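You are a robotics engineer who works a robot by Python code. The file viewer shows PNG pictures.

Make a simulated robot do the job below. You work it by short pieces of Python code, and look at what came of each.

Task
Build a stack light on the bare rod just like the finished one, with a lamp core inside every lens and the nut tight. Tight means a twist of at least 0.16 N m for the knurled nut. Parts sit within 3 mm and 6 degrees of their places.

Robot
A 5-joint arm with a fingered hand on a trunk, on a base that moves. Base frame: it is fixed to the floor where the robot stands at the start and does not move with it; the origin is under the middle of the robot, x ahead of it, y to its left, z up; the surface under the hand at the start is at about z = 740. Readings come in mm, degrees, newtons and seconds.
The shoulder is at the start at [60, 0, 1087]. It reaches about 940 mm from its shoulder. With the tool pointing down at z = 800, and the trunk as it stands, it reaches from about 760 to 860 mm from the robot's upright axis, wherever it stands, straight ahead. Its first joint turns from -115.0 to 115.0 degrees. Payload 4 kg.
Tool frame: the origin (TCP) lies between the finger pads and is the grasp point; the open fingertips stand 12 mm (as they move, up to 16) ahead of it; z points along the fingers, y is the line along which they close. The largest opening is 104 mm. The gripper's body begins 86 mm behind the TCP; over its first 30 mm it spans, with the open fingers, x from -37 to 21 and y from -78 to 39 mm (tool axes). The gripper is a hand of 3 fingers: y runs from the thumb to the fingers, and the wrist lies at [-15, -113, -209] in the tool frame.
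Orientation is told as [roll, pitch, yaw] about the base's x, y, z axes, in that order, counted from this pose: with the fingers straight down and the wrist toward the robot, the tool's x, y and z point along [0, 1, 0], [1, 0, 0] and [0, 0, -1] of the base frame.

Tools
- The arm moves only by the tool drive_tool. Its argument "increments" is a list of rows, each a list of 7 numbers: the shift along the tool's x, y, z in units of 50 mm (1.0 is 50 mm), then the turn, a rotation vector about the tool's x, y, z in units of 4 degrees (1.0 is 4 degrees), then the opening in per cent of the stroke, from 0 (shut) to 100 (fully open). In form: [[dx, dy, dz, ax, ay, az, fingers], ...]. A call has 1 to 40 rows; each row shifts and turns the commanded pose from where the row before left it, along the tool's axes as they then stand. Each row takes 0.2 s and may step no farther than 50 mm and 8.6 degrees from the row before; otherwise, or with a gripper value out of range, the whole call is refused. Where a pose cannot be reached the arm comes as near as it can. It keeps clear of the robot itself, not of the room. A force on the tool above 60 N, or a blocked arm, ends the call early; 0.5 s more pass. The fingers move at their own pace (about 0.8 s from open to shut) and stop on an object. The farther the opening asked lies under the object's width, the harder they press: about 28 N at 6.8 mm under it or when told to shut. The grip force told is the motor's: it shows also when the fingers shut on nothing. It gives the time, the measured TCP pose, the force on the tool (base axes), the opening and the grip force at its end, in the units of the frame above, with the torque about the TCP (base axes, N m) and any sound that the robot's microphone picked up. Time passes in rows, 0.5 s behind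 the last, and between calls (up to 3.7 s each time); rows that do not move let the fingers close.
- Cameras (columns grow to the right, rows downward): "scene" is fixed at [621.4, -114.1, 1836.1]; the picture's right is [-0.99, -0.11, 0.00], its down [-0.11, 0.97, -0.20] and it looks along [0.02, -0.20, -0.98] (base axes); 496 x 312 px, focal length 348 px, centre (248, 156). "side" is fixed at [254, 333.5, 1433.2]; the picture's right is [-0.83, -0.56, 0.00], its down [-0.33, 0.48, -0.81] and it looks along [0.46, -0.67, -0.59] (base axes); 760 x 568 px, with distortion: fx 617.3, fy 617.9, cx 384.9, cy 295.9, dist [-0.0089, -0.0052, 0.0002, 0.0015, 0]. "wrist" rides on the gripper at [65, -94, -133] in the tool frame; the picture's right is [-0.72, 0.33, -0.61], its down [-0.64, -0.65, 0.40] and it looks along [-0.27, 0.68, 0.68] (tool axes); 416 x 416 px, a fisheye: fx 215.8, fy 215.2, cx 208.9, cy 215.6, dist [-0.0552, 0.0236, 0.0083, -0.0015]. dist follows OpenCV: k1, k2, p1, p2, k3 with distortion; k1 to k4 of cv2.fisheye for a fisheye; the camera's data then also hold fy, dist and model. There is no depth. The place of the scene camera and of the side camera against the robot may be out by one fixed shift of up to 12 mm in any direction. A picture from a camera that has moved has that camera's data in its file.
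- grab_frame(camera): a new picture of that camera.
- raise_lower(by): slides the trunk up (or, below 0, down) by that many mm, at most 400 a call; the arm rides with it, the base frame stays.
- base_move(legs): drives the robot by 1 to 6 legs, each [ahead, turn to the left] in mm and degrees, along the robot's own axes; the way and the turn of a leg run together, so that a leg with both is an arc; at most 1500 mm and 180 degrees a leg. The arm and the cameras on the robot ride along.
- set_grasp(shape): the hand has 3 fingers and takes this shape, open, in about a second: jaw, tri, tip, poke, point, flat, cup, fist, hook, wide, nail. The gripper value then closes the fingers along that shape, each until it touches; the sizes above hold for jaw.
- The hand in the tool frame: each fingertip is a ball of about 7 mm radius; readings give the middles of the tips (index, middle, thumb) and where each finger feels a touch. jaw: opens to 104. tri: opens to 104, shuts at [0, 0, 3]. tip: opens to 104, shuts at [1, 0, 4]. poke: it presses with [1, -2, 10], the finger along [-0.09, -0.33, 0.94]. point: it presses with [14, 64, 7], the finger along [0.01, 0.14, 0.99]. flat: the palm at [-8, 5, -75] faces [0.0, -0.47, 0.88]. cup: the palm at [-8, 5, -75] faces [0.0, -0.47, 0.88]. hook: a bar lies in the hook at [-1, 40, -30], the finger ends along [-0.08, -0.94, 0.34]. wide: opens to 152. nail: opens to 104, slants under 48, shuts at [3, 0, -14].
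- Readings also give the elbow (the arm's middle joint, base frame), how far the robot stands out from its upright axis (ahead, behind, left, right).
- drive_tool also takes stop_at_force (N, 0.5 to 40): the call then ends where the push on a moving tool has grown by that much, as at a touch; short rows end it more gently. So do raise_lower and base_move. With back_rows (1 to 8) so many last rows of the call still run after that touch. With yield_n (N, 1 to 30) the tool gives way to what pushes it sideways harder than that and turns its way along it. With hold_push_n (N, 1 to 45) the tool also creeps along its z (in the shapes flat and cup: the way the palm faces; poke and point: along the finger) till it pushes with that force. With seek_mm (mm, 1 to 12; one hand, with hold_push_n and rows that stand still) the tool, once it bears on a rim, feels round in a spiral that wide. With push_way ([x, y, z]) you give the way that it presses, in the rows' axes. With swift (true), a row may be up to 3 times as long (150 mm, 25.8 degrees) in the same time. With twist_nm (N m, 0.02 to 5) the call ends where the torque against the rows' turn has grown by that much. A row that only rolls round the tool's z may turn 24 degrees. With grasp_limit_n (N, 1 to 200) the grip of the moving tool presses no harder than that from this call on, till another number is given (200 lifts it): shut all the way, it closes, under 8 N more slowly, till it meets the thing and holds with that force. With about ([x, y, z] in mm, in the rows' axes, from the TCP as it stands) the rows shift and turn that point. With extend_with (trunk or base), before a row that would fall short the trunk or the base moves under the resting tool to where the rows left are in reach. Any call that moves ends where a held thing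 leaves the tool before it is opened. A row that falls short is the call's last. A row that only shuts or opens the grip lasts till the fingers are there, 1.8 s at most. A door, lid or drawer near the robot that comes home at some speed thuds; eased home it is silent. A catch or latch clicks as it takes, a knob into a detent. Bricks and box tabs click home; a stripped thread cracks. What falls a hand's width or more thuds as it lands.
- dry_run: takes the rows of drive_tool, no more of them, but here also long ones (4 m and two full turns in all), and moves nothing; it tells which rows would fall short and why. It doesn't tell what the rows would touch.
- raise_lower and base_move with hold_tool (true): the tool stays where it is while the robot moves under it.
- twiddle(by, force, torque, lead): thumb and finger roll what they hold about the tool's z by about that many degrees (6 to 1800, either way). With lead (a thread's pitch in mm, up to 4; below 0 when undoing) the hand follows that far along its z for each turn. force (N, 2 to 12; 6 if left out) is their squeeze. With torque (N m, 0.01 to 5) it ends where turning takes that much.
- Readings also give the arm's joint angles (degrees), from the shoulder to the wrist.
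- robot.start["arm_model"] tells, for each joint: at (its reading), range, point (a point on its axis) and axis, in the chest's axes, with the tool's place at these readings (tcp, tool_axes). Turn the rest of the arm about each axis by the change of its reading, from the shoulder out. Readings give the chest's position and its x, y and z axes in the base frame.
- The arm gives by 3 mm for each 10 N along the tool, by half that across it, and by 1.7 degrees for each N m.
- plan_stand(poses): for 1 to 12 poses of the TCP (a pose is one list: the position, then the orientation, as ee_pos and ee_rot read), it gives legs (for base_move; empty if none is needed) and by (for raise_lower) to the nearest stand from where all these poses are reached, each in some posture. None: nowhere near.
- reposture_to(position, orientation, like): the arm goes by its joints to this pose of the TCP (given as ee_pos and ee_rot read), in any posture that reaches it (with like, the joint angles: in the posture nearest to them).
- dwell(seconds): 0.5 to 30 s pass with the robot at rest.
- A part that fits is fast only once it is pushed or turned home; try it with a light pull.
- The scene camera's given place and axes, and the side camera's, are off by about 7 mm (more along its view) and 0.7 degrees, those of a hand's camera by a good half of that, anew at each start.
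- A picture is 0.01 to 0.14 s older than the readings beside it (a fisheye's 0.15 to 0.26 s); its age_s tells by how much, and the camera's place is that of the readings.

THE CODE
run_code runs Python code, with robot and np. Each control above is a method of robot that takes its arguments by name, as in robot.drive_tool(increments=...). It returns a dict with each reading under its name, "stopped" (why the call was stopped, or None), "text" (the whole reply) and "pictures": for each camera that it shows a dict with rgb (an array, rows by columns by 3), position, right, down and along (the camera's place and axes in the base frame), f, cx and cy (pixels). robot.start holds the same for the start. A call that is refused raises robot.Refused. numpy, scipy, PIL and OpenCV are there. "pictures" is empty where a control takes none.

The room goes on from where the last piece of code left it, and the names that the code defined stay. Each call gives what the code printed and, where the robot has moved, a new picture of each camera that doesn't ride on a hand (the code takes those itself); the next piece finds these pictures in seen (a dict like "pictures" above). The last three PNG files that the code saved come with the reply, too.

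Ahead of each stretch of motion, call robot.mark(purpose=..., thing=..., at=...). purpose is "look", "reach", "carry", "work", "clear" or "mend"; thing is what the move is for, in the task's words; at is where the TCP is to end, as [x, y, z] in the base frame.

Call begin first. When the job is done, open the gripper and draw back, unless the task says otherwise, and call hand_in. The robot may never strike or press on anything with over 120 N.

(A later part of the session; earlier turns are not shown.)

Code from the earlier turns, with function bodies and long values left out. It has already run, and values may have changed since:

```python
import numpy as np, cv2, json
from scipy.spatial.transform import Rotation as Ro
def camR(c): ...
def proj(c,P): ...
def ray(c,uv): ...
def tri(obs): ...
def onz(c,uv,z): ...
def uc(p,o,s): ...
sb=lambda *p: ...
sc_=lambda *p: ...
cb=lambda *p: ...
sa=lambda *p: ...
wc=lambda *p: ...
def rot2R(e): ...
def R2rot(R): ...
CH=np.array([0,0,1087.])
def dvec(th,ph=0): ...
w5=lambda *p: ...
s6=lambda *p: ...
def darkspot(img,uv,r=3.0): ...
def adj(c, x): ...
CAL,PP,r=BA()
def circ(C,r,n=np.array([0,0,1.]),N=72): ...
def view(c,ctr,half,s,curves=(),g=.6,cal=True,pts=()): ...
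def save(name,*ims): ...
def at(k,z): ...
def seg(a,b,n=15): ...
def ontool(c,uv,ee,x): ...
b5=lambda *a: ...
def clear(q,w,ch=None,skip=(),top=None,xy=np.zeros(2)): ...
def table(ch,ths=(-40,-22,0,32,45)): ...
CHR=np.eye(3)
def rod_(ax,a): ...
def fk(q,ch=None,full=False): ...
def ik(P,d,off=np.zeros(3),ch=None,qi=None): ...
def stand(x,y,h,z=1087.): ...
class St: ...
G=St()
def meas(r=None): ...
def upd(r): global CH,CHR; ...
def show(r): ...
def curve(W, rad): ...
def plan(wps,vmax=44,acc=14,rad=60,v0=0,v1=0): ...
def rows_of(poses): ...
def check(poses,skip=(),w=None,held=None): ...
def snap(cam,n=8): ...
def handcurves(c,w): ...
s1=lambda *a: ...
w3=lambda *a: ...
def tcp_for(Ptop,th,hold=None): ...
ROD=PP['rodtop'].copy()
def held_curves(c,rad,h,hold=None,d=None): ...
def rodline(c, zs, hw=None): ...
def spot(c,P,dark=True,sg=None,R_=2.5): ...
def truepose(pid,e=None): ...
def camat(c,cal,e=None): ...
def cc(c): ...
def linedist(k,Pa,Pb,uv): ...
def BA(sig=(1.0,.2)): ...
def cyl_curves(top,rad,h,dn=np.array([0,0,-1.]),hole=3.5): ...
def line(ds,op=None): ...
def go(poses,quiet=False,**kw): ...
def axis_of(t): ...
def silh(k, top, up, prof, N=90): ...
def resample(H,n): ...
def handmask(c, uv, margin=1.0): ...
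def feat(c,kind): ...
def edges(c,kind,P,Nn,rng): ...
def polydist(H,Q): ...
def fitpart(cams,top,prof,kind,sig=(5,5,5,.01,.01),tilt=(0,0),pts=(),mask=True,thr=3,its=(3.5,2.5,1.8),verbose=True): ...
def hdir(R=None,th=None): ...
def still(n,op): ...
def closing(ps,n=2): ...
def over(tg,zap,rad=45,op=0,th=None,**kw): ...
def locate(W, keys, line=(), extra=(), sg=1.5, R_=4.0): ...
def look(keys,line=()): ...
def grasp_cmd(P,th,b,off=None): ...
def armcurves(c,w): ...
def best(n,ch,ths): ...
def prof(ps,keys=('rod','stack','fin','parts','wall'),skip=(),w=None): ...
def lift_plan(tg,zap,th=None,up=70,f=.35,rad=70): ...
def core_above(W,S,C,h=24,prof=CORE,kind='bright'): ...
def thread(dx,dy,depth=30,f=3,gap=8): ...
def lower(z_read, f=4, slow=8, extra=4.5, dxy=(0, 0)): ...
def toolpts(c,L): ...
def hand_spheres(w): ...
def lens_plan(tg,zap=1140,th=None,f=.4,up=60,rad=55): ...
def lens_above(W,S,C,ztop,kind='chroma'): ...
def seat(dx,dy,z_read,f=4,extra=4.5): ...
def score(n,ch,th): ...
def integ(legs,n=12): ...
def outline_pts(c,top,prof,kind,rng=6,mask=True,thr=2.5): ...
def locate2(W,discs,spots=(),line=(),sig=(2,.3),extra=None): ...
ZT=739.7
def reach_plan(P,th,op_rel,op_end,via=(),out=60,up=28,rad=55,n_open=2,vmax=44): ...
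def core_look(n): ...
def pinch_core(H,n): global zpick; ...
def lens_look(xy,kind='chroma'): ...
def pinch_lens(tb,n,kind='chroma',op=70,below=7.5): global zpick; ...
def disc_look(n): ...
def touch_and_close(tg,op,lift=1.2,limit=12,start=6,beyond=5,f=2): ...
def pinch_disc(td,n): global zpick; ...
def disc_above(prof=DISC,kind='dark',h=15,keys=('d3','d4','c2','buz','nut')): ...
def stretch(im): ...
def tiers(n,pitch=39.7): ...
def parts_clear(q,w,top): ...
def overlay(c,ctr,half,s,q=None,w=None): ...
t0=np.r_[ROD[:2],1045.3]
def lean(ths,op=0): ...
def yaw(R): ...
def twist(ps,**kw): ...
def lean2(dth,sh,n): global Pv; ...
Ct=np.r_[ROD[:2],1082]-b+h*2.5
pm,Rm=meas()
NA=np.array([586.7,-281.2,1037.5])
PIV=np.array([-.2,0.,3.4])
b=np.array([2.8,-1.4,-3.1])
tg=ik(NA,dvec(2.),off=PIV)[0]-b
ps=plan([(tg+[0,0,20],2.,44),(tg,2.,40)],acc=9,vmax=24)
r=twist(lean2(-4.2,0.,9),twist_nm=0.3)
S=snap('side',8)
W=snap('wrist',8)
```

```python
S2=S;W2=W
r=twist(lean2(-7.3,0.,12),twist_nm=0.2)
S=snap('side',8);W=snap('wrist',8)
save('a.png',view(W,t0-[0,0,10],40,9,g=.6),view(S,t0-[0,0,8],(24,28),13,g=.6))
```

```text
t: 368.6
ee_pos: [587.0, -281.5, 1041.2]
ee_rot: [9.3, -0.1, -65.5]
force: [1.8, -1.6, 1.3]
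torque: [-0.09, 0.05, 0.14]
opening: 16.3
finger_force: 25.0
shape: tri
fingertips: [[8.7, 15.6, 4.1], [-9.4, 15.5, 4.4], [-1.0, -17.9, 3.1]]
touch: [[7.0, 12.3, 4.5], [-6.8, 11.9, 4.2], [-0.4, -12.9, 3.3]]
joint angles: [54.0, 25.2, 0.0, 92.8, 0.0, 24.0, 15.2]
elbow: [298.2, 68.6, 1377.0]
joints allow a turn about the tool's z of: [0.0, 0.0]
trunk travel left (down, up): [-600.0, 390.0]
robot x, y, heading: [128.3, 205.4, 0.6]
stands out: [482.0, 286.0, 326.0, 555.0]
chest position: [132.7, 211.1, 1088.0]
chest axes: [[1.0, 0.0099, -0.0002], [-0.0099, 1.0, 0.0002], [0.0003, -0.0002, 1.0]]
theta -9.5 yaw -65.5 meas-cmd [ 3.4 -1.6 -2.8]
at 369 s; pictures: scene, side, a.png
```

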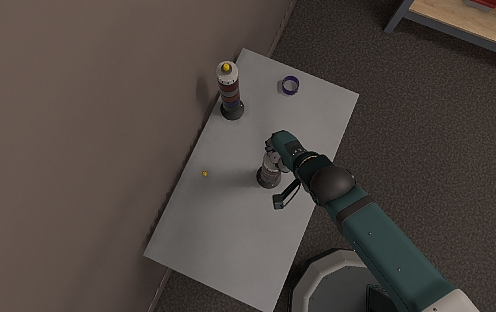

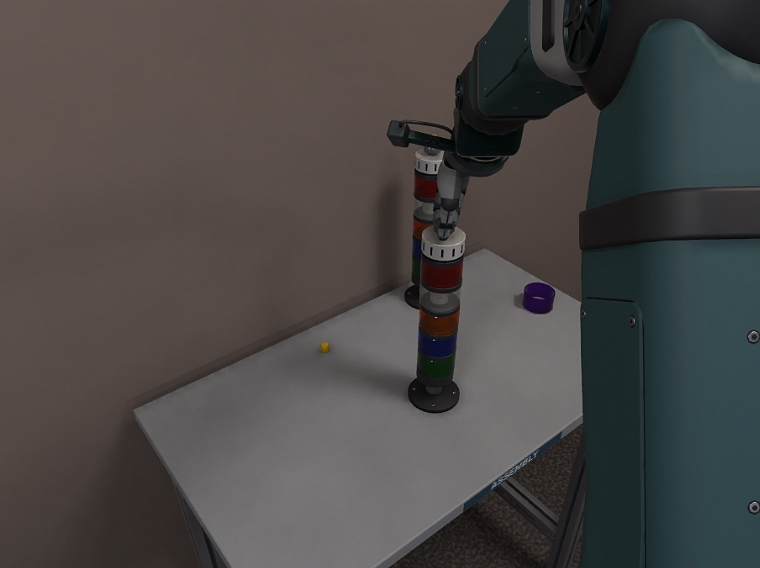

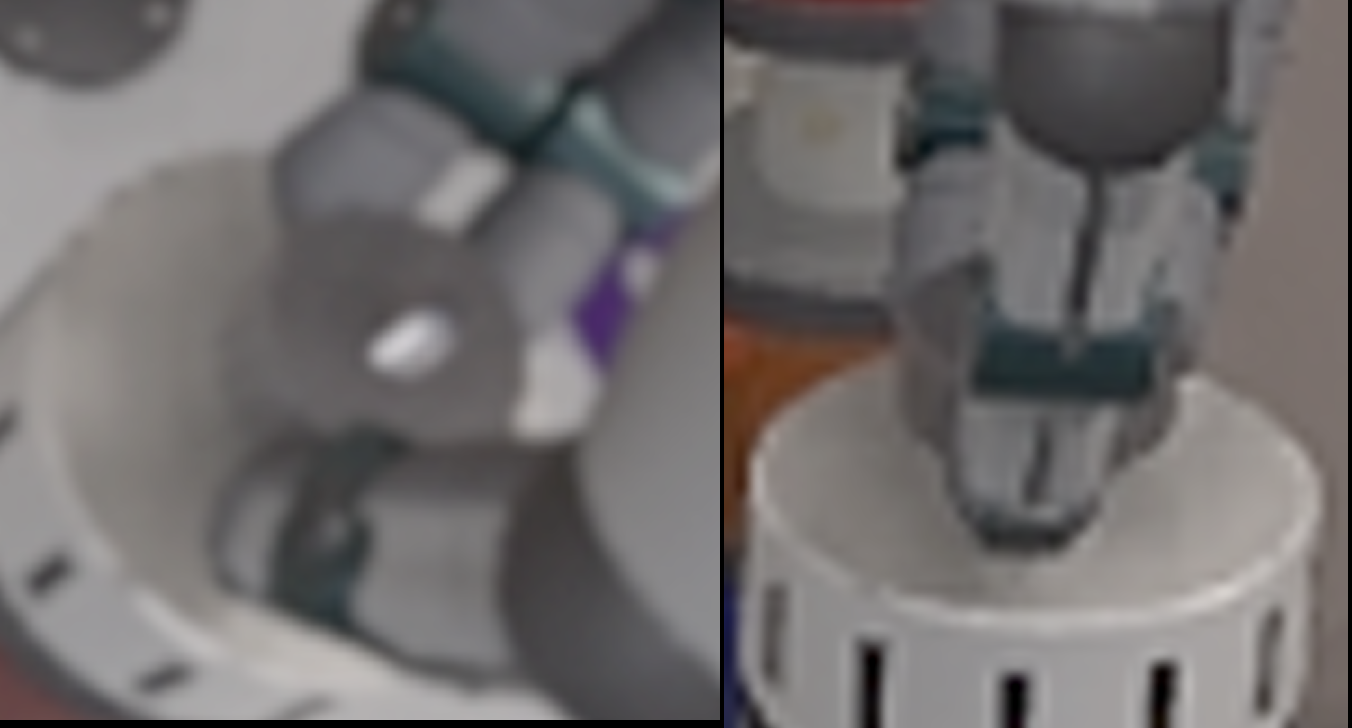

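```python
r=twist(lean2(-8.5,0.,14),twist_nm=0.13)
S=snap('side',8);W=snap('wrist',8)
save('a.png',view(W,t0-[0,0,10],40,9,g=.6),view(S,t0-[0,0,8],(24,28),13,g=.6))
```

```text
t: 373.8
ee_pos: [587.5, -279.9, 1040.1]
ee_rot: [16.5, -0.3, -74.4]
force: [-0.9, -1.9, -0.7]
torque: [-0.12, 0.07, 0.27]
opening: 17.2
finger_force: 25.1
shape: tri
fingertips: [[8.7, 15.6, 4.1], [-8.6, 17.3, 3.3], [0.1, -17.9, 1.0]]
touch: [[6.0, 11.9, 2.6], [-7.9, 13.7, 3.9], [1.4, -13.2, 3.7]]
joint angles: [54.4, 23.9, 0.0, 96.4, 0.0, 19.4, 26.1]
elbow: [292.9, 71.2, 1380.4]
joints allow a turn about the tool's z of: [0.0, 0.0]
trunk travel left (down, up): [-600.0, 390.0]
robot x, y, heading: [128.2, 205.4, 0.6]
stands out: [475.0, 286.0, 326.0, 556.0]
chest position: [132.2, 211.1, 1088.0]
chest axes: [[1.0, 0.0097, 0.0002], [-0.0097, 1.0, 0.0003], [-0.0002, -0.0003, 1.0]]
stopped in row 13: the torque grew by the amount asked; the commanded pose is now the measured one
theta -16.5 yaw -74.4 meas-cmd [ 4.3  0.1 -3.8]
at 374 s; pictures: scene, side, a.png
```

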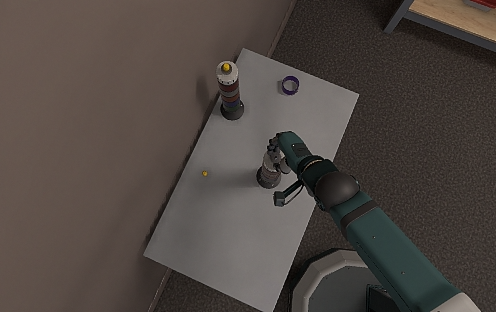

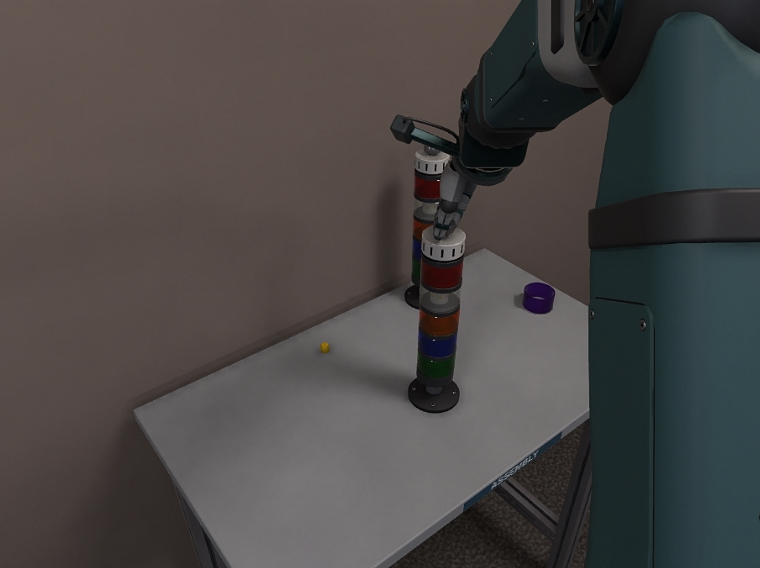

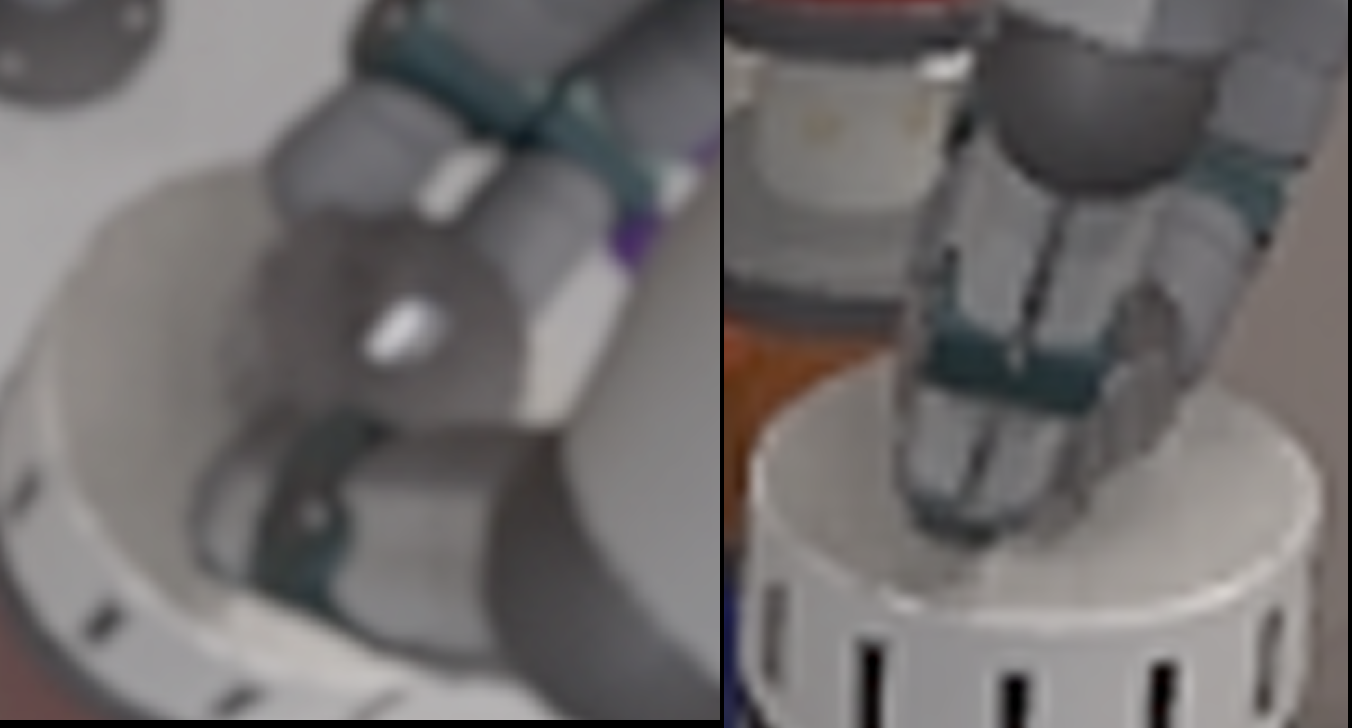

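```python
Stight=snap('side',16);Wtight=snap('wrist',12);C=snap('scene',16)
b=np.array([2.9,-1.3,-3.])
pm,Rm=meas();G.p=pm-b;G.R=Ro.from_rotvec([-.05,-.1,-.15],degrees=True).as_matrix()@Rm;G.th=-16.5;G.ph=0.;G.op=44
CAP=[(0,5.5),(2.5,7.8),(16.5,7.8)]
tc,_=fitpart([Stight,C],at('cap',ZT+15),CAP,'chroma',sig=(4,4,2,.01,.01),mask=False,thr=2,its=(2.5,2,1.5))
pre=ik(np.r_[tc[:2],ZT+48],dvec(0.),off=np.array([0,.6,3.4]))[0]-b
G.top=1027
ps=still(2,44)+plan([(G.p+[0,0,55],-13.,44),(np.r_[pre[:2]*.75+G.p[:2]*.25,1075],-4.,40),(pre+[0,0,110],0.,36),(pre,0.,36)],rad=50,vmax=42)
check(ps);prof(ps)
print(robot.dry_run(increments=rows_of(ps))['text'])
fin=PP['fin']
save('a.png',view(Stight,tc-[0,0,8],(14,14),20,g=.7),view(Stight,tc-[0,0,8],(14,14),20,[circ(tc-[0,0,d],r_) for d,r_ in CAP],g=.7),view(C,tc,10,24,[circ(tc-[0,0,2.5],7.8)],g=.7))
```

```text
top [ 791.2 -266.6  755. ] tilt [0. 0.] edge bias [-0.53  0.21] n [80, 80] sd [0.25 0.27 0.42 0.01 0.01] cost 13.4
17 rows {'rod': (8, 0), 'fin': (159, 10), 'wall': (39, 16), 'stack': (3, 0), 'parts': (33, 16)} maxrot 1.59
[ 585. -279. 1043.] -16 44 {'rod': 8, 'stack': 3}
[ 585. -279. 1043.] -16 44 {'rod': 8, 'stack': 3}
[ 585. -279. 1049.] -16 44 {'rod': 16, 'stack': 12}
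[ 587. -278. 1067.] -15 44 {'rod': 20, 'stack': 29}
[ 604. -277. 1088.] -12 43 {'rod': 36}
[ 639. -275. 1090.] -10 43 {}
[ 676. -272. 1084.] -8 42 {}
[ 712. -270. 1075.] -5 41 {}
[ 741. -268. 1050.] -4 40 {}
[ 755. -267. 1013.] -3 39 {}
[ 767. -266.  975.] -2 38 {}
[ 778. -266.  936.] -1 37 {}
[ 785. -265.  896.] 0 36 {'wall': 41}
[ 788. -265.  855.] 0 36 {'wall': 39}
[ 788. -265.  821.] 0 36 {'wall': 39}
[ 788. -265.  801.] 0 36 {'parts': 40, 'wall': 39}
[ 788. -265.  794.] 0 36 {'parts': 33, 'wall': 39}
every row is in reach
fingertips at the last pose, as now bent (base frame): [[808.0, -269.0, 788.0], [798.0, -284.0, 788.0], [777.0, -255.0, 790.0]]
at 374 s; pictures: scene, side, a.png
```

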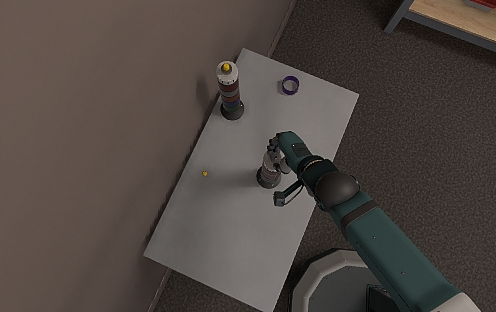

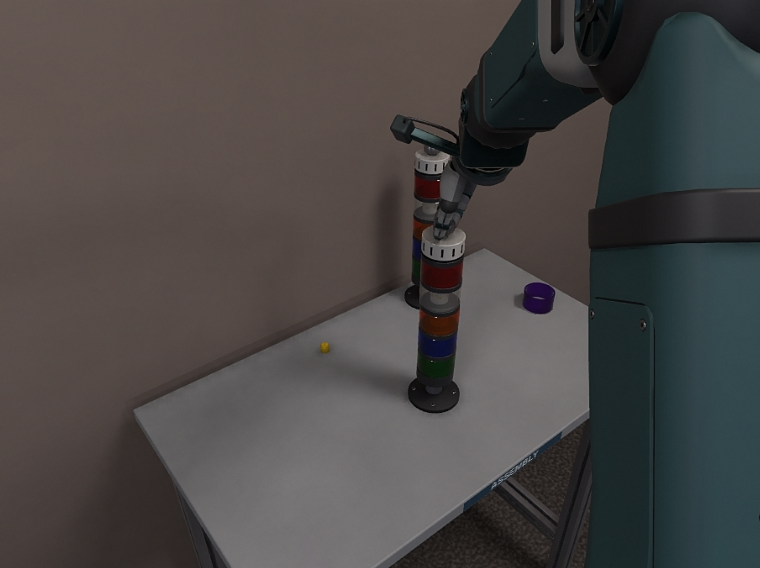

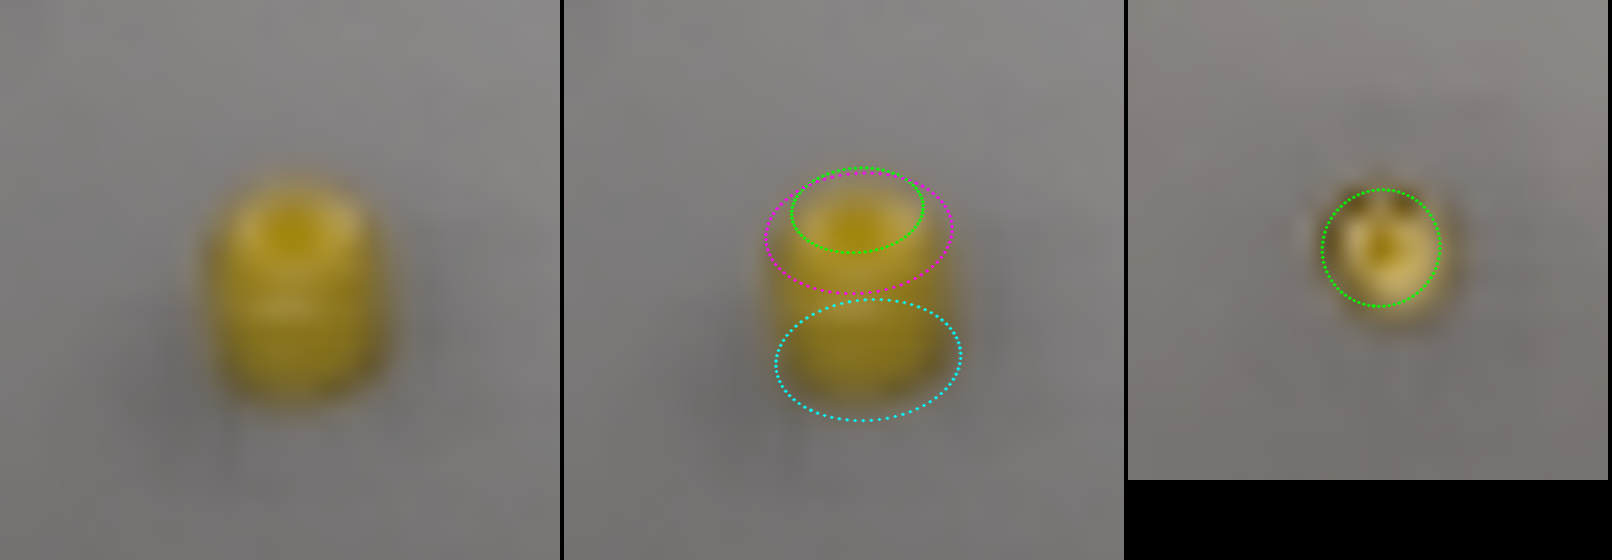

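```python
robot.mark(purpose='reach',thing='yellow cap',at=[float(x) for x in pre+b])
r=go(ps);print(r['text'][-200:])
W=snap('wrist',12);C=snap('scene',12);S=snap('side',12)
tw,_=fitpart([W],tc+[0,0,-.5],CAP,'chroma',sig=(5,5,.5,.01,.01),its=(5,3,2),thr=2)
save('a.png',view(W,(208,208),208,1.7,g=.6),view(W,tw-[0,0,7],20,18,g=.7),view(C,np.r_[fin[:2],1050],10,24,g=.7))
```

```text
{'t': 378.4, 'stopped': None, 'ee_pos': [791.3, -267.5, 791.6], 'ee_rot': [0.4, -0.1, -40.1], 'force': [0.0, 0.0, -0.9], 'torque': [0.02, 0.02, -0.01], 'opening': 38.5, 'finger_force': 0.0, 'fingertips': [[8.9, 26.0, 4.0], [-9.2, 26.0, 4.4], [0.2, -26.5, 3.2]], 'joint angles': [40.3, 71.2, 0.0, 51.5, 0.0, 20.2, 0.6], 'chest position': [132.5, 211.3, 1088.0]}
   ["joints allow a turn about the tool's z of: [0.0, 0.0]"]
   meas-cmd [ 3.4 -2.6 -2.5] [ 0.24 -0.33 -0.33]
 x, y, heading: [128.2, 205.4, 0.6]
stands out: [704.0, 286.0, 326.0, 537.0]
chest position: [132.5, 211.3, 1088.0]
chest axes: [[1.0, 0.0099, -0.0001], [-0.0099, 1.0, 0.0001], [0.0001, -0.0001, 1.0]]
top [ 790.8 -268.   754.5] tilt [-0.  0.] edge bias [-1.15] n [80] sd [0.14 0.35 0.51 0.01 0.01] cost 15.7
at 378 s; pictures: scene, side, a.png
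```

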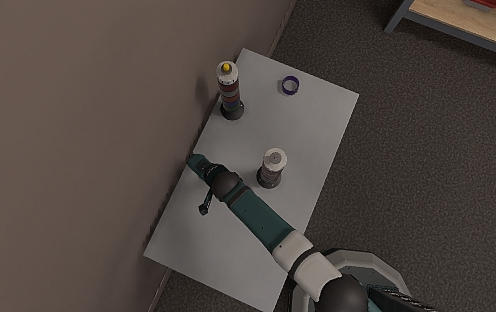

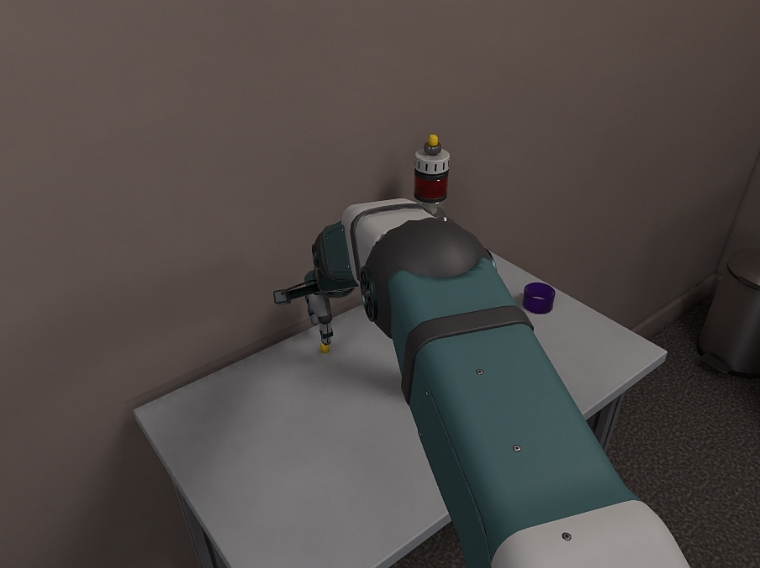

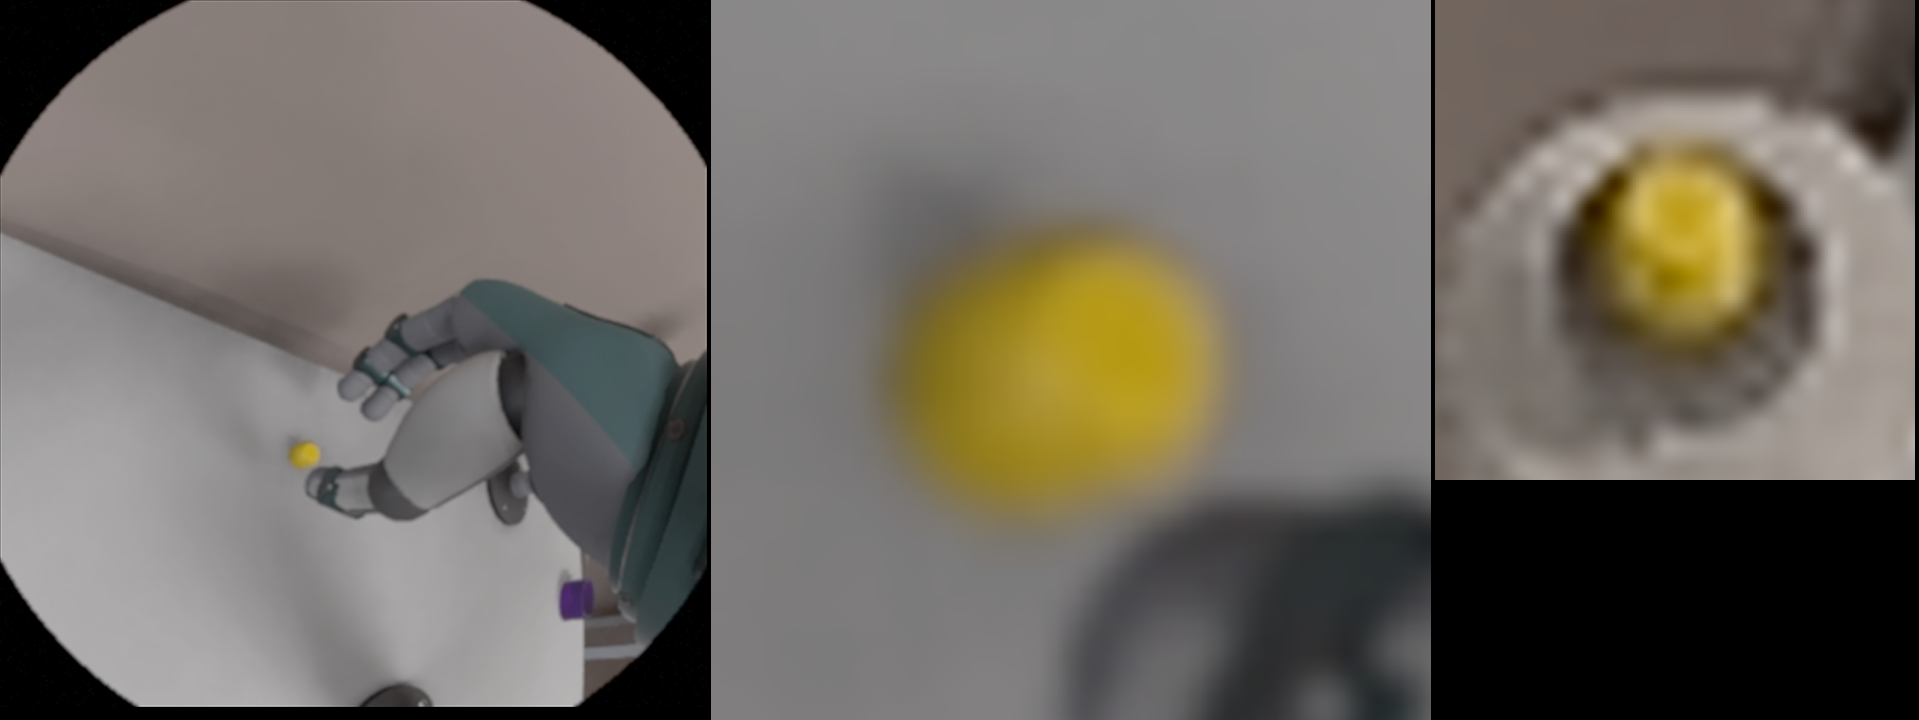

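```python
CAP=[(0,5.),(2.2,7.),(15,7.)]
tw,_=fitpart([W],np.r_[tc[:2],754.],CAP,'chroma',sig=(5,5,.5,.01,.01),its=(4,3,2),thr=2)
cxy=(tw[:2]+np.array([790.9,-266.8]))/2
b=np.array([3.0,-2.2,-2.7]);CPIV=np.array([-.2,.6,4.2])
tg=ik(np.r_[cxy,ZT+10.0],dvec(0.),off=CPIV)[0]-b;print(tg+b)
robot.mark(purpose='reach',thing='yellow cap',at=[float(x) for x in tg+b])
ps=plan([(tg+[0,0,16],0.,27),(tg,0.,24)],acc=9,vmax=22)
r=go(closing(ps,2),grasp_limit_n=7);print(r['text'])
W=snap('wrist',12);S=snap('side',12);pm,Rm=meas();zpick=pm[2];G.gone.add('cap');G.op=0
save('a.png',view(W,np.r_[cxy,750],30,14,g=.7),view(S,np.r_[cxy,752],20,18,g=.7))
```

```text
top [ 790.8 -267.7  754. ] tilt [-0.  0.] edge bias [-0.23] n [80] sd [0.14 0.35 0.51 0.01 0.01] cost 14.5
[ 790.50526178 -266.71556012  753.9       ]
{'t': 381.2, 'stopped': None, 'ee_pos': [790.2, -265.4, 754.5], 'ee_rot': [0.4, -0.1, -40.1], 'force': [-0.6, -0.6, -0.1], 'torque': [-0.01, 0.02, -0.03], 'opening': 8.6, 'finger_force': 5.2, 'fingertips': [[9.6, 10.8, 4.6], [-8.8, 11.6, 3.8], [0.4, -12.5, 3.3]], 'joint angles': [40.3, 75.6, 0.0, 49.1, 0.0, 18.3, 0.6], 'chest position': [132.5, 211.3, 1088.0]}
   ['mean force: [0.32, -0.22, 0.05]', 'touch: [[4.2, 7.3, 3.4], [-5.4, 6.8, 3.5], [0.0, -6.1, 3.1]]', "joints allow a turn about the tool's z of: [0.0, 0.0]"]
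   meas-cmd [ 2.7 -0.9 -2.1] [ 0.24 -0.33 -0.29]
t: 381.2
ee_pos: [790.2, -265.4, 754.5]
ee_rot: [0.4, -0.1, -40.1]
force: [-0.6, -0.6, -0.1]
mean force: [0.32, -0.22, 0.05]
torque: [-0.01, 0.02, -0.03]
opening: 8.6
finger_force: 5.2
shape: tri
fingertips: [[9.6, 10.8, 4.6], [-8.8, 11.6, 3.8], [0.4, -12.5, 3.3]]
touch: [[4.2, 7.3, 3.4], [-5.4, 6.8, 3.5], [0.0, -6.1, 3.1]]
joint angles: [40.3, 75.6, 0.0, 49.1, 0.0, 18.3, 0.6]
elbow: [451.3, -6.0, 1135.2]
joints allow a turn about the tool's z of: [0.0, 0.0]
trunk travel left (down, up): [-600.0, 390.0]
robot x, y, heading: [128.2, 205.4, 0.6]
stands out: [695.0, 286.0, 326.0, 528.0]
chest position: [132.5, 211.3, 1088.0]
chest axes: [[1.0, 0.0099, 0.0], [-0.0099, 1.0, 0.0001], [0.0, -0.0001, 1.0]]
at 381 s; pictures: scene, side, a.png
```

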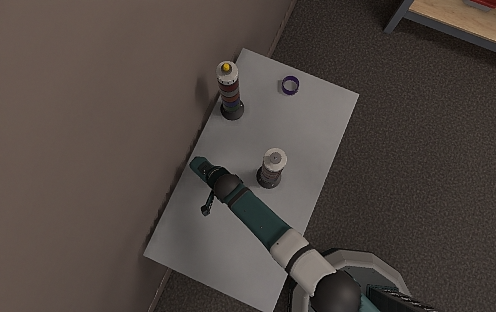

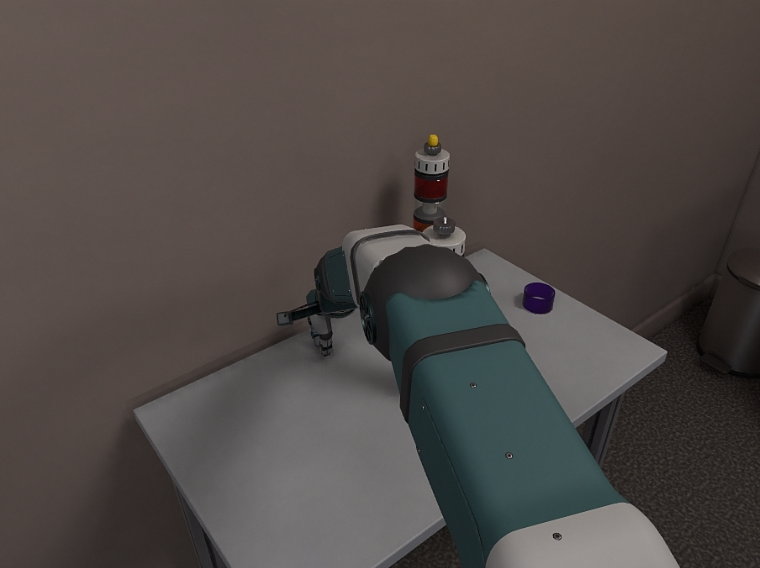

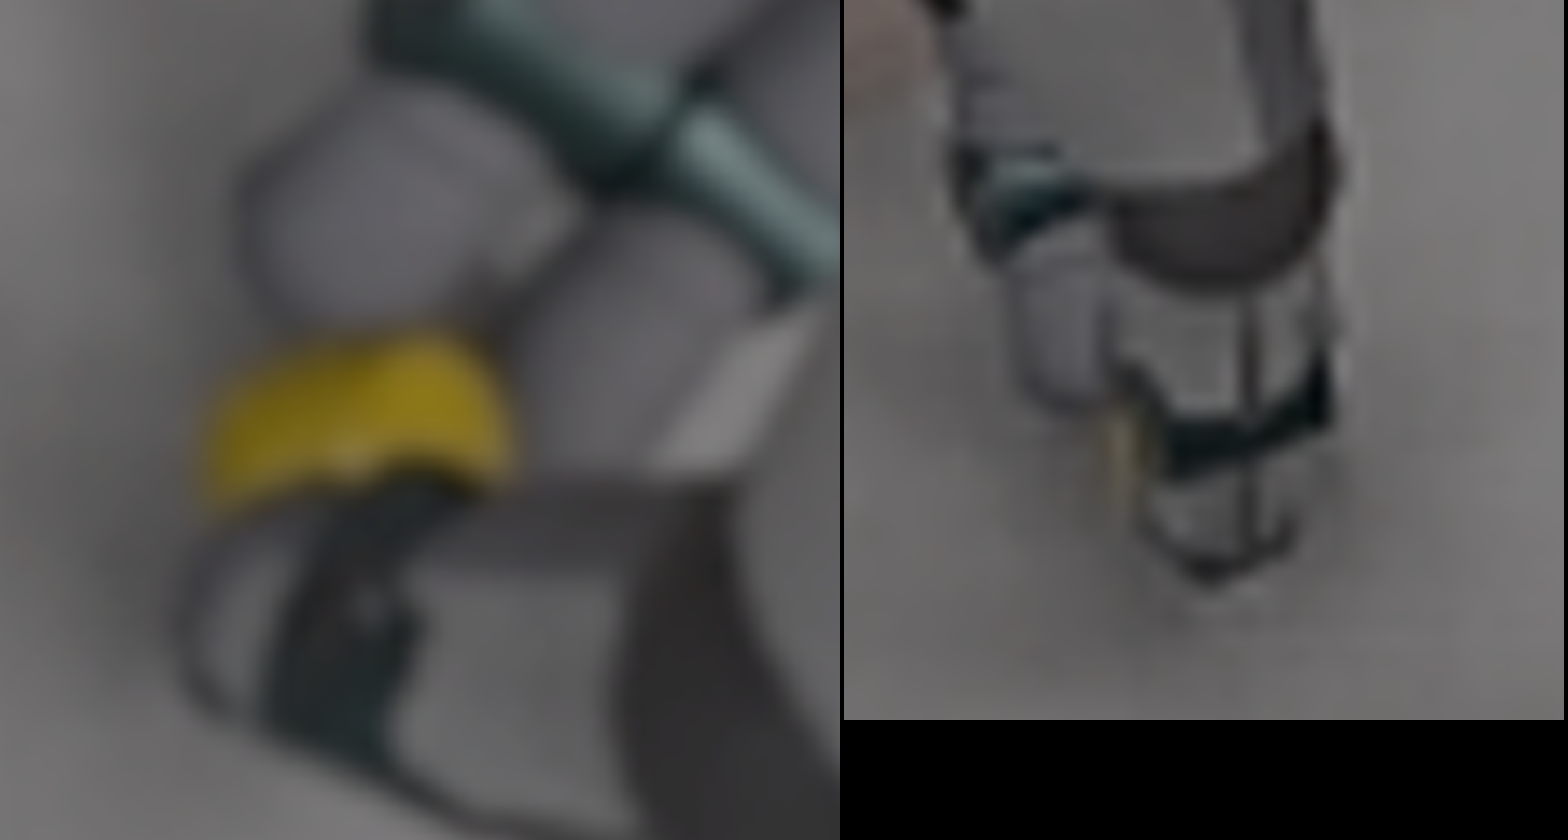

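```python
CAX=np.array([0,1.2,zpick-ZT]);RA=np.array([586.8,-281.3])
b=np.array([3.2,-1.4,-3.3])
tg=ik(np.r_[RA,1059.],dvec(0.),off=CAX)[0]-b
ps=plan([(G.p+[-8,0,130],0.,0),(np.r_[G.p[:2]*.65+tg[:2]*.35,1112],0.,0),(np.r_[G.p[:2]*.05+tg[:2]*.95,1102],0.,0),(tg,0.,0)],rad=55)
o=check(ps,w=12,held=(8,18))
for x in ps[-6:]: print((x[0]+b).round(),np.hypot(*(x[0]+b-ROD)[:2]).round())
assert o['rod'][0]>8 and o['stack'][0]>25 and o['held-rod'][0]>5 and o['wall'][0]>25
robot.mark(purpose='carry',thing='yellow cap onto the rod tip',at=[float(x) for x in tg+b])
r=go(ps);print(r.get('touch'))
W=snap('wrist',12);S=snap('side',12);C=snap('scene',12);pm,Rm=meas();tbm=pm+Rm@CAX;print('cap bottom - rod',(tbm-ROD).round(1))
bw,_=fitpart([W],np.r_[ROD[:2],1025.5],[(0,27.6),(23,27.6)],'bright',sig=(4,4,.05,.01,.01),thr=2,its=(3,2,1.5));print('buzzer (wrist) - rod',(bw-ROD).round(1))
print('cam in tool',(Rm.T@(np.array(cc(W)['position'])-pm)).round(1))
cv=[circ(tbm,7.3),circ(tbm+[0,0,12.5],7.3),np.linspace(ROD+[0,0,2.4],ROD-[0,0,7],6)]
save('a.png',view(W,tbm-[0,0,5],36,10,cv,g=.6),view(S,tbm-[0,0,5],(20,26),14,cv,g=.6),view(S,tbm-[0,0,5],(20,26),14,g=.6))
```

```text
15 rows {'rod': (16, 14), 'fin': (158, 5), 'wall': (42, 0), 'stack': (39, 14), 'parts': (350, 0), 'held-rod': (7, 14), 'held-fin': (187, 9)} maxrot 0.7
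[ 714. -271. 1090.] 128.0
[ 677. -274. 1104.] 90.0
[ 635. -277. 1101.] 49.0
[ 604. -279. 1092.] 17.0
[ 589. -280. 1080.] 2.0
[ 586. -280. 1074.] 1.0
{'t': 384.7, 'stopped': None, 'ee_pos': [585.3, -280.6, 1074.6], 'ee_rot': [0.3, 0.0, -53.2], 'force': [1.2, 0.4, 1.0], 'torque': [0.01, 0.01, 0.01], 'opening': 6.3, 'finger_force': 6.9, 'fingertips': [[8.2, 9.7, 5.0], [-8.7, 9.7, 3.4], [0.3, -11.5, 3.6]], 'joint angles': [53.3, 24.2, 0.0, 87.7, 0.0, 31.1, 0.5], 'chest position': [132.5, 211.3, 1088.0]}
   ['touch: [[4.3, 6.8, 3.9], [-5.7, 6.6, 5.1], [-1.4, -5.7, 2.7]]', "joints allow a turn about the tool's z of: [0.0, 0.0]"]
   meas-cmd [ 2.4 -1.7 -2.5] [ 0.18 -0.24 -0.33]
[[4.3, 6.8, 3.9], [-5.7, 6.6, 5.1], [-1.4, -5.7, 2.7]]
cap bottom - rod [-0.7 -0.9 10.2]
top [ 586.  -279.7 1025.5] tilt [-0.  0.] edge bias [-0.4] n [50] sd [0.18 0.19 0.05 0.01 0.01] cost 12.9
buzzer (wrist) - rod [ -0.7   0.9 -24.1]
cam in tool [  65.6  -94.  -128.4]
at 385 s; pictures: scene, side, a.png
```

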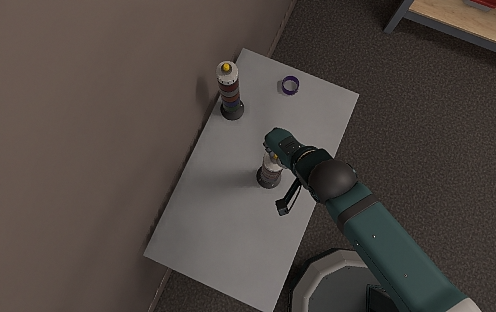

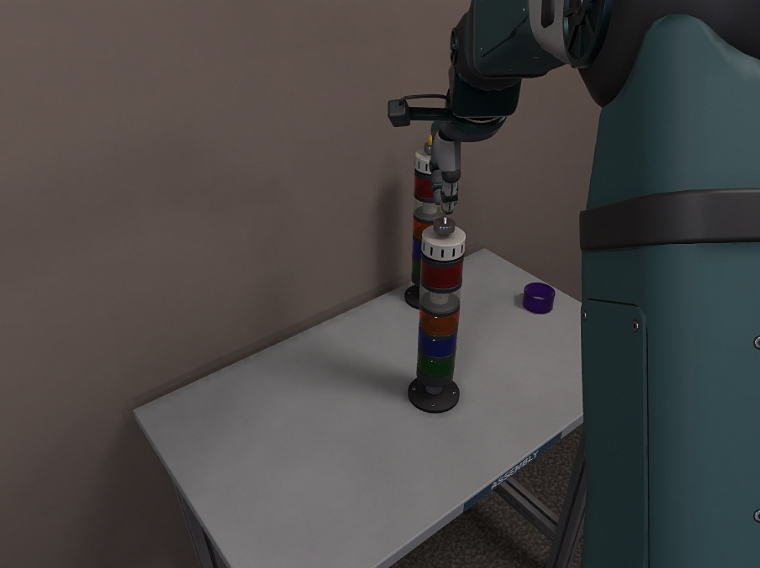

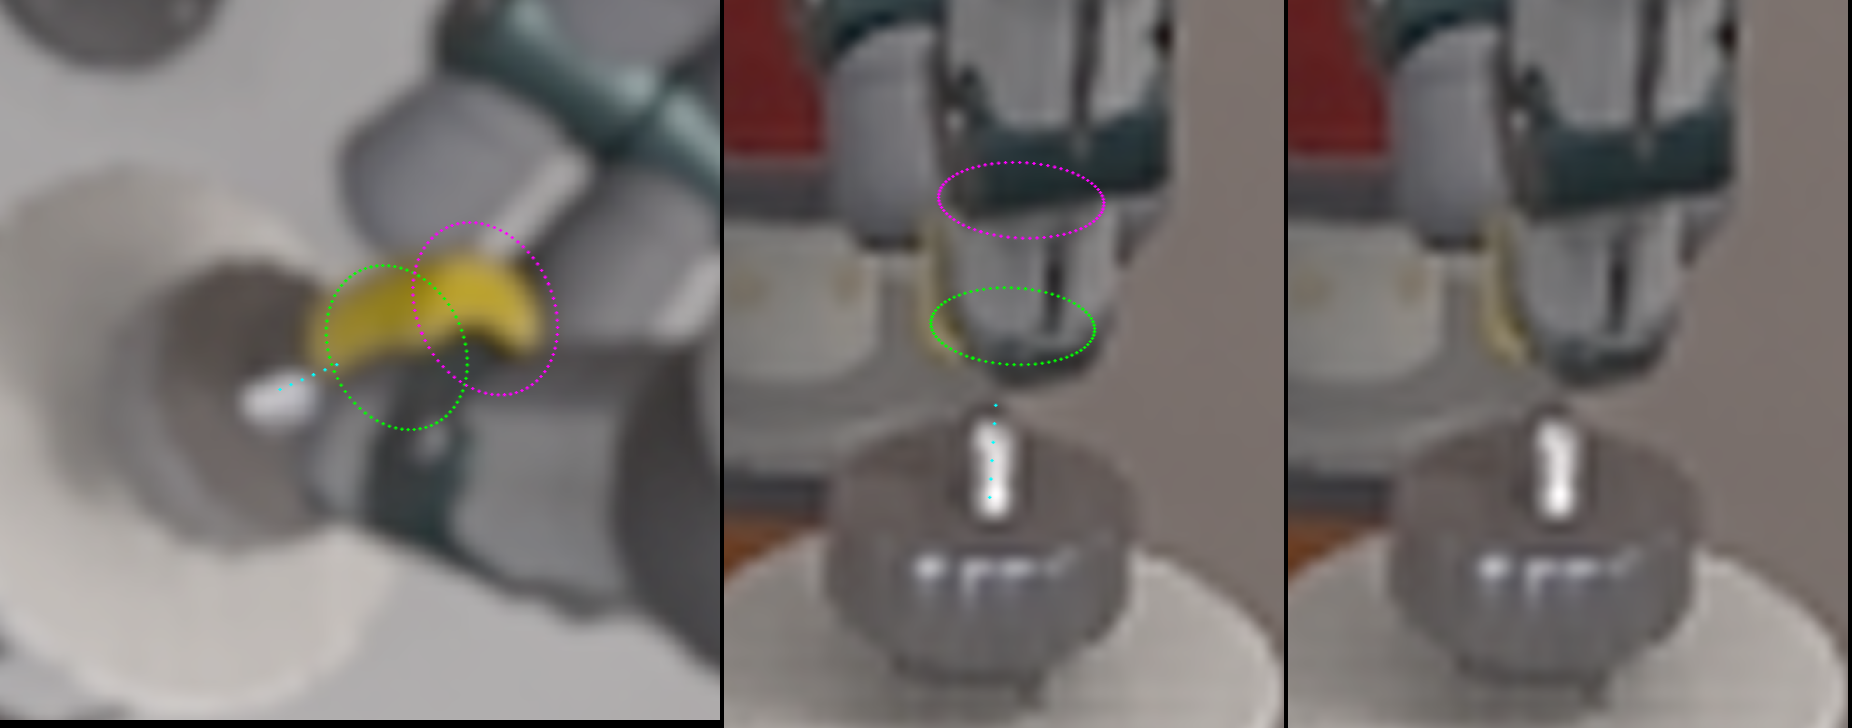

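```python
Wc0=W
robot.mark(purpose='carry',thing='yellow cap onto the rod tip',at=[586.,-280.5,1057.])
z0=meas()[0][2]
r=go(line([(.4,.5,-z) for z in [2.5,5]+list(np.arange(6.3,20.5,1.3))]),stop_at_force=3)
print('down by',(z0-r['ee_pos'][2]).round(1),'cap bottom at',(r['ee_pos'][2]-CAX[2]).round(1))
W=snap('wrist',12);S=snap('side',12);pm,Rm=meas();tbm=pm+Rm@CAX
cv=[circ(tbm,7.3),circ(tbm+[0,0,12.5],7.3)]
save('a.png',view(Wc0,(198,258),30,10,g=.6),view(W,(198,258),30,10,g=.6),view(S,np.r_[ROD[:2],1048],(20,24),14,g=.6))
```

```text
{'t': 388.0, 'stopped': "stopped in row 13: the force on the tool changed by as much as was asked; the commanded pose now lies on the row's line, as far along as the tool got", 'ee_pos': [585.5, -280.7, 1058.4], 'ee_rot': [0.3, 0.0, -53.2], 'force': [0.1, -0.8, 1.2], 'torque': [0.0, -0.02, 0.02], 'opening': 6.3, 'finger_force': 7.5, 'fingertips': [[8.2, 9.7, 5.0], [-8.7, 9.7, 3.4], [0.3, -11.5, 3.6]], 'joint angles': [53.2, 25.0, 0.0, 89.2, 0.0, 28.8, 0.5], 'chest position': [132.4, 211.4, 1088.0]}
   ['touch: [[4.3, 6.9, 3.8], [-5.8, 5.3, 4.5], [-0.9, -6.5, 4.4]]', "joints allow a turn about the tool's z of: [0.0, 0.0]", "stopped in row 13: the force on the tool changed by as much as was asked; the commanded pose now lies on the row's line, as far along as the tool got"]
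   meas-cmd [ 2.4 -1.7 -2.5] [ 0.18 -0.24 -0.33]
down by 16.2 cap bottom at 1043.6
at 388 s; pictures: scene, side, a.png
```

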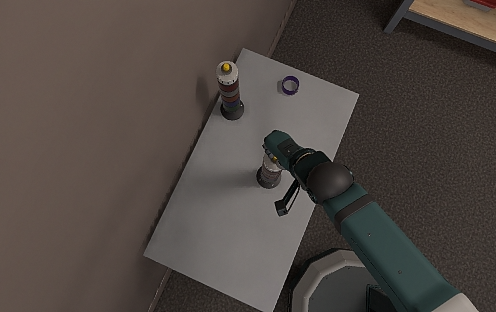

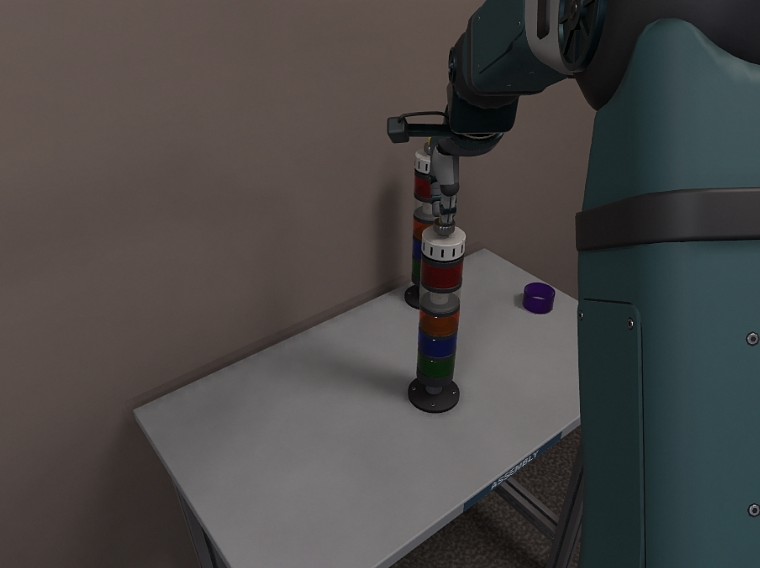

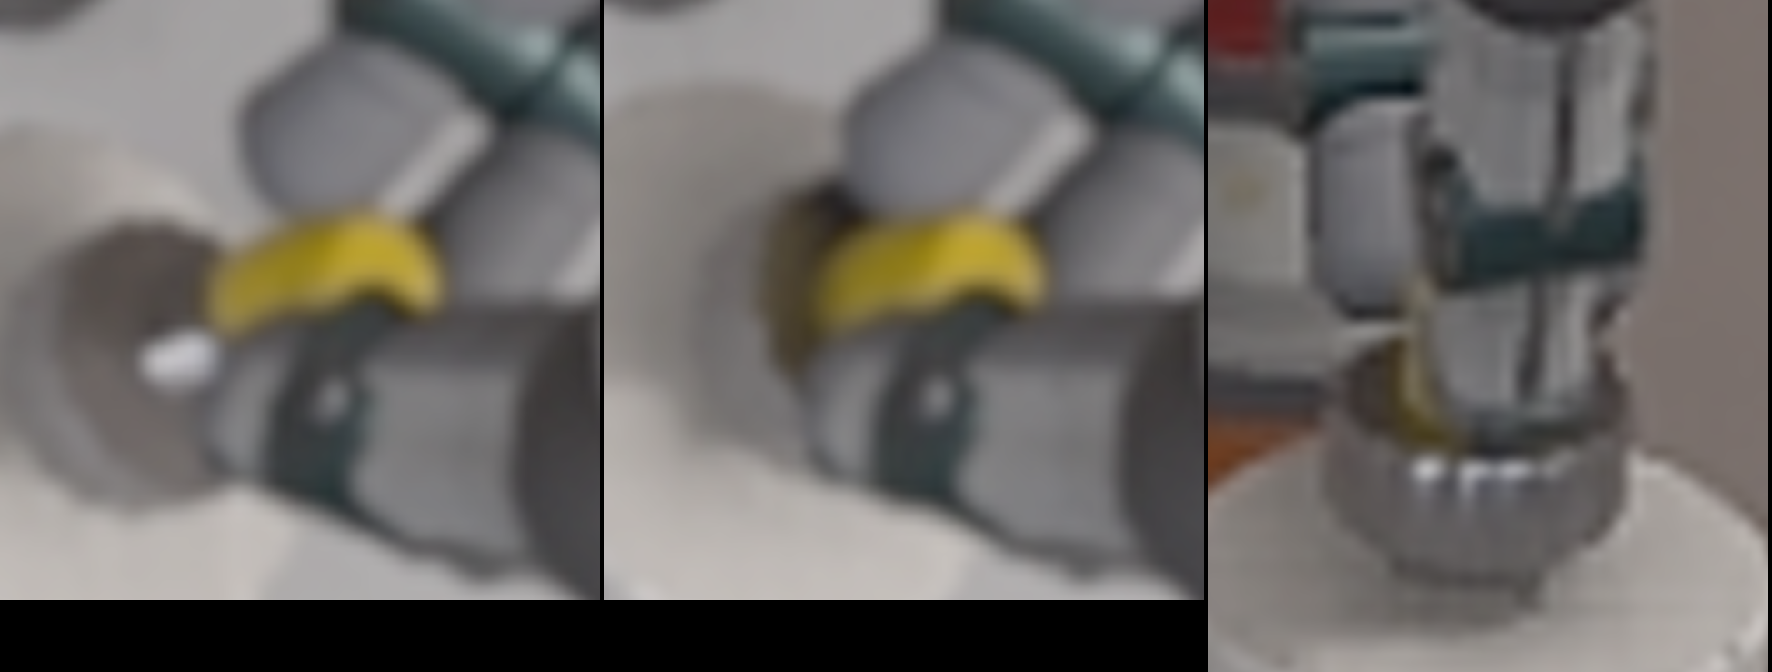

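```python
robot.mark(purpose='work',thing='press the yellow cap home',at=[585.5,-280.7,1057.])
Sc1=S;z0=meas()[0][2]
r=go(line([(0,0,-z) for z in np.arange(.9,5.5,.9)]),stop_at_force=8,grasp_limit_n=12);print(r['text'])
print('down by',(z0-r['ee_pos'][2]).round(1))
W=snap('wrist',12);S=snap('side',12)
save('a.png',view(W,(198,258),30,10,g=.6),view(Sc1,np.r_[ROD[:2],1048],(20,24),14,g=.6),view(S,np.r_[ROD[:2],1048],(20,24),14,g=.6))
```

```text
{'t': 390.0, 'stopped': "stopped in row 6: the force on the tool changed by as much as was asked; the commanded pose now lies on the row's line, as far along as the tool got", 'ee_pos': [585.7, -280.5, 1058.5], 'ee_rot': [0.3, 0.0, -53.2], 'force': [1.5, 0.4, 3.5], 'torque': [-0.02, 0.03, 0.03], 'opening': 5.8, 'finger_force': 12.1, 'fingertips': [[8.2, 9.4, 4.1], [-8.7, 9.7, 3.4], [0.3, -11.5, 3.6]], 'joint angles': [53.2, 25.0, 0.0, 89.2, 0.0, 28.7, 0.5], 'chest position': [132.5, 211.6, 1088.0]}
   ['touch: [[5.1, 6.2, 3.5], [-5.5, 7.1, 5.2], [0.2, -6.4, 2.9]]', "joints allow a turn about the tool's z of: [0.0, 0.0]", 'heard: snap', "stopped in row 6: the force on the tool changed by as much as was asked; the commanded pose now lies on the row's line, as far along as the tool got"]
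   meas-cmd [ 2.4 -1.7 -2.5] [ 0.18 -0.24 -0.33]
t: 390.0
ee_pos: [585.7, -280.5, 1058.5]
ee_rot: [0.3, 0.0, -53.2]
force: [1.5, 0.4, 3.5]
torque: [-0.02, 0.03, 0.03]
opening: 5.8
finger_force: 12.1
shape: tri
fingertips: [[8.2, 9.4, 4.1], [-8.7, 9.7, 3.4], [0.3, -11.5, 3.6]]
touch: [[5.1, 6.2, 3.5], [-5.5, 7.1, 5.2], [0.2, -6.4, 2.9]]
joint angles: [53.2, 25.0, 0.0, 89.2, 0.0, 28.7, 0.5]
elbow: [300.5, 69.0, 1376.0]
joints allow a turn about the tool's z of: [0.0, 0.0]
trunk travel left (down, up): [-600.0, 390.0]
robot x, y, heading: [128.3, 205.4, 0.6]
stands out: [489.0, 286.0, 326.0, 545.0]
chest position: [132.5, 211.6, 1088.0]
chest axes: [[0.9999, 0.01, 0.0], [-0.01, 0.9999, -0.0002], [0.0, 0.0002, 1.0]]
heard: snap
stopped in row 6: the force on the tool changed by as much as was asked; the commanded pose now lies on the row's line, as far along as the tool got
down by -0.1
at 390 s; pictures: scene, side, a.png
```

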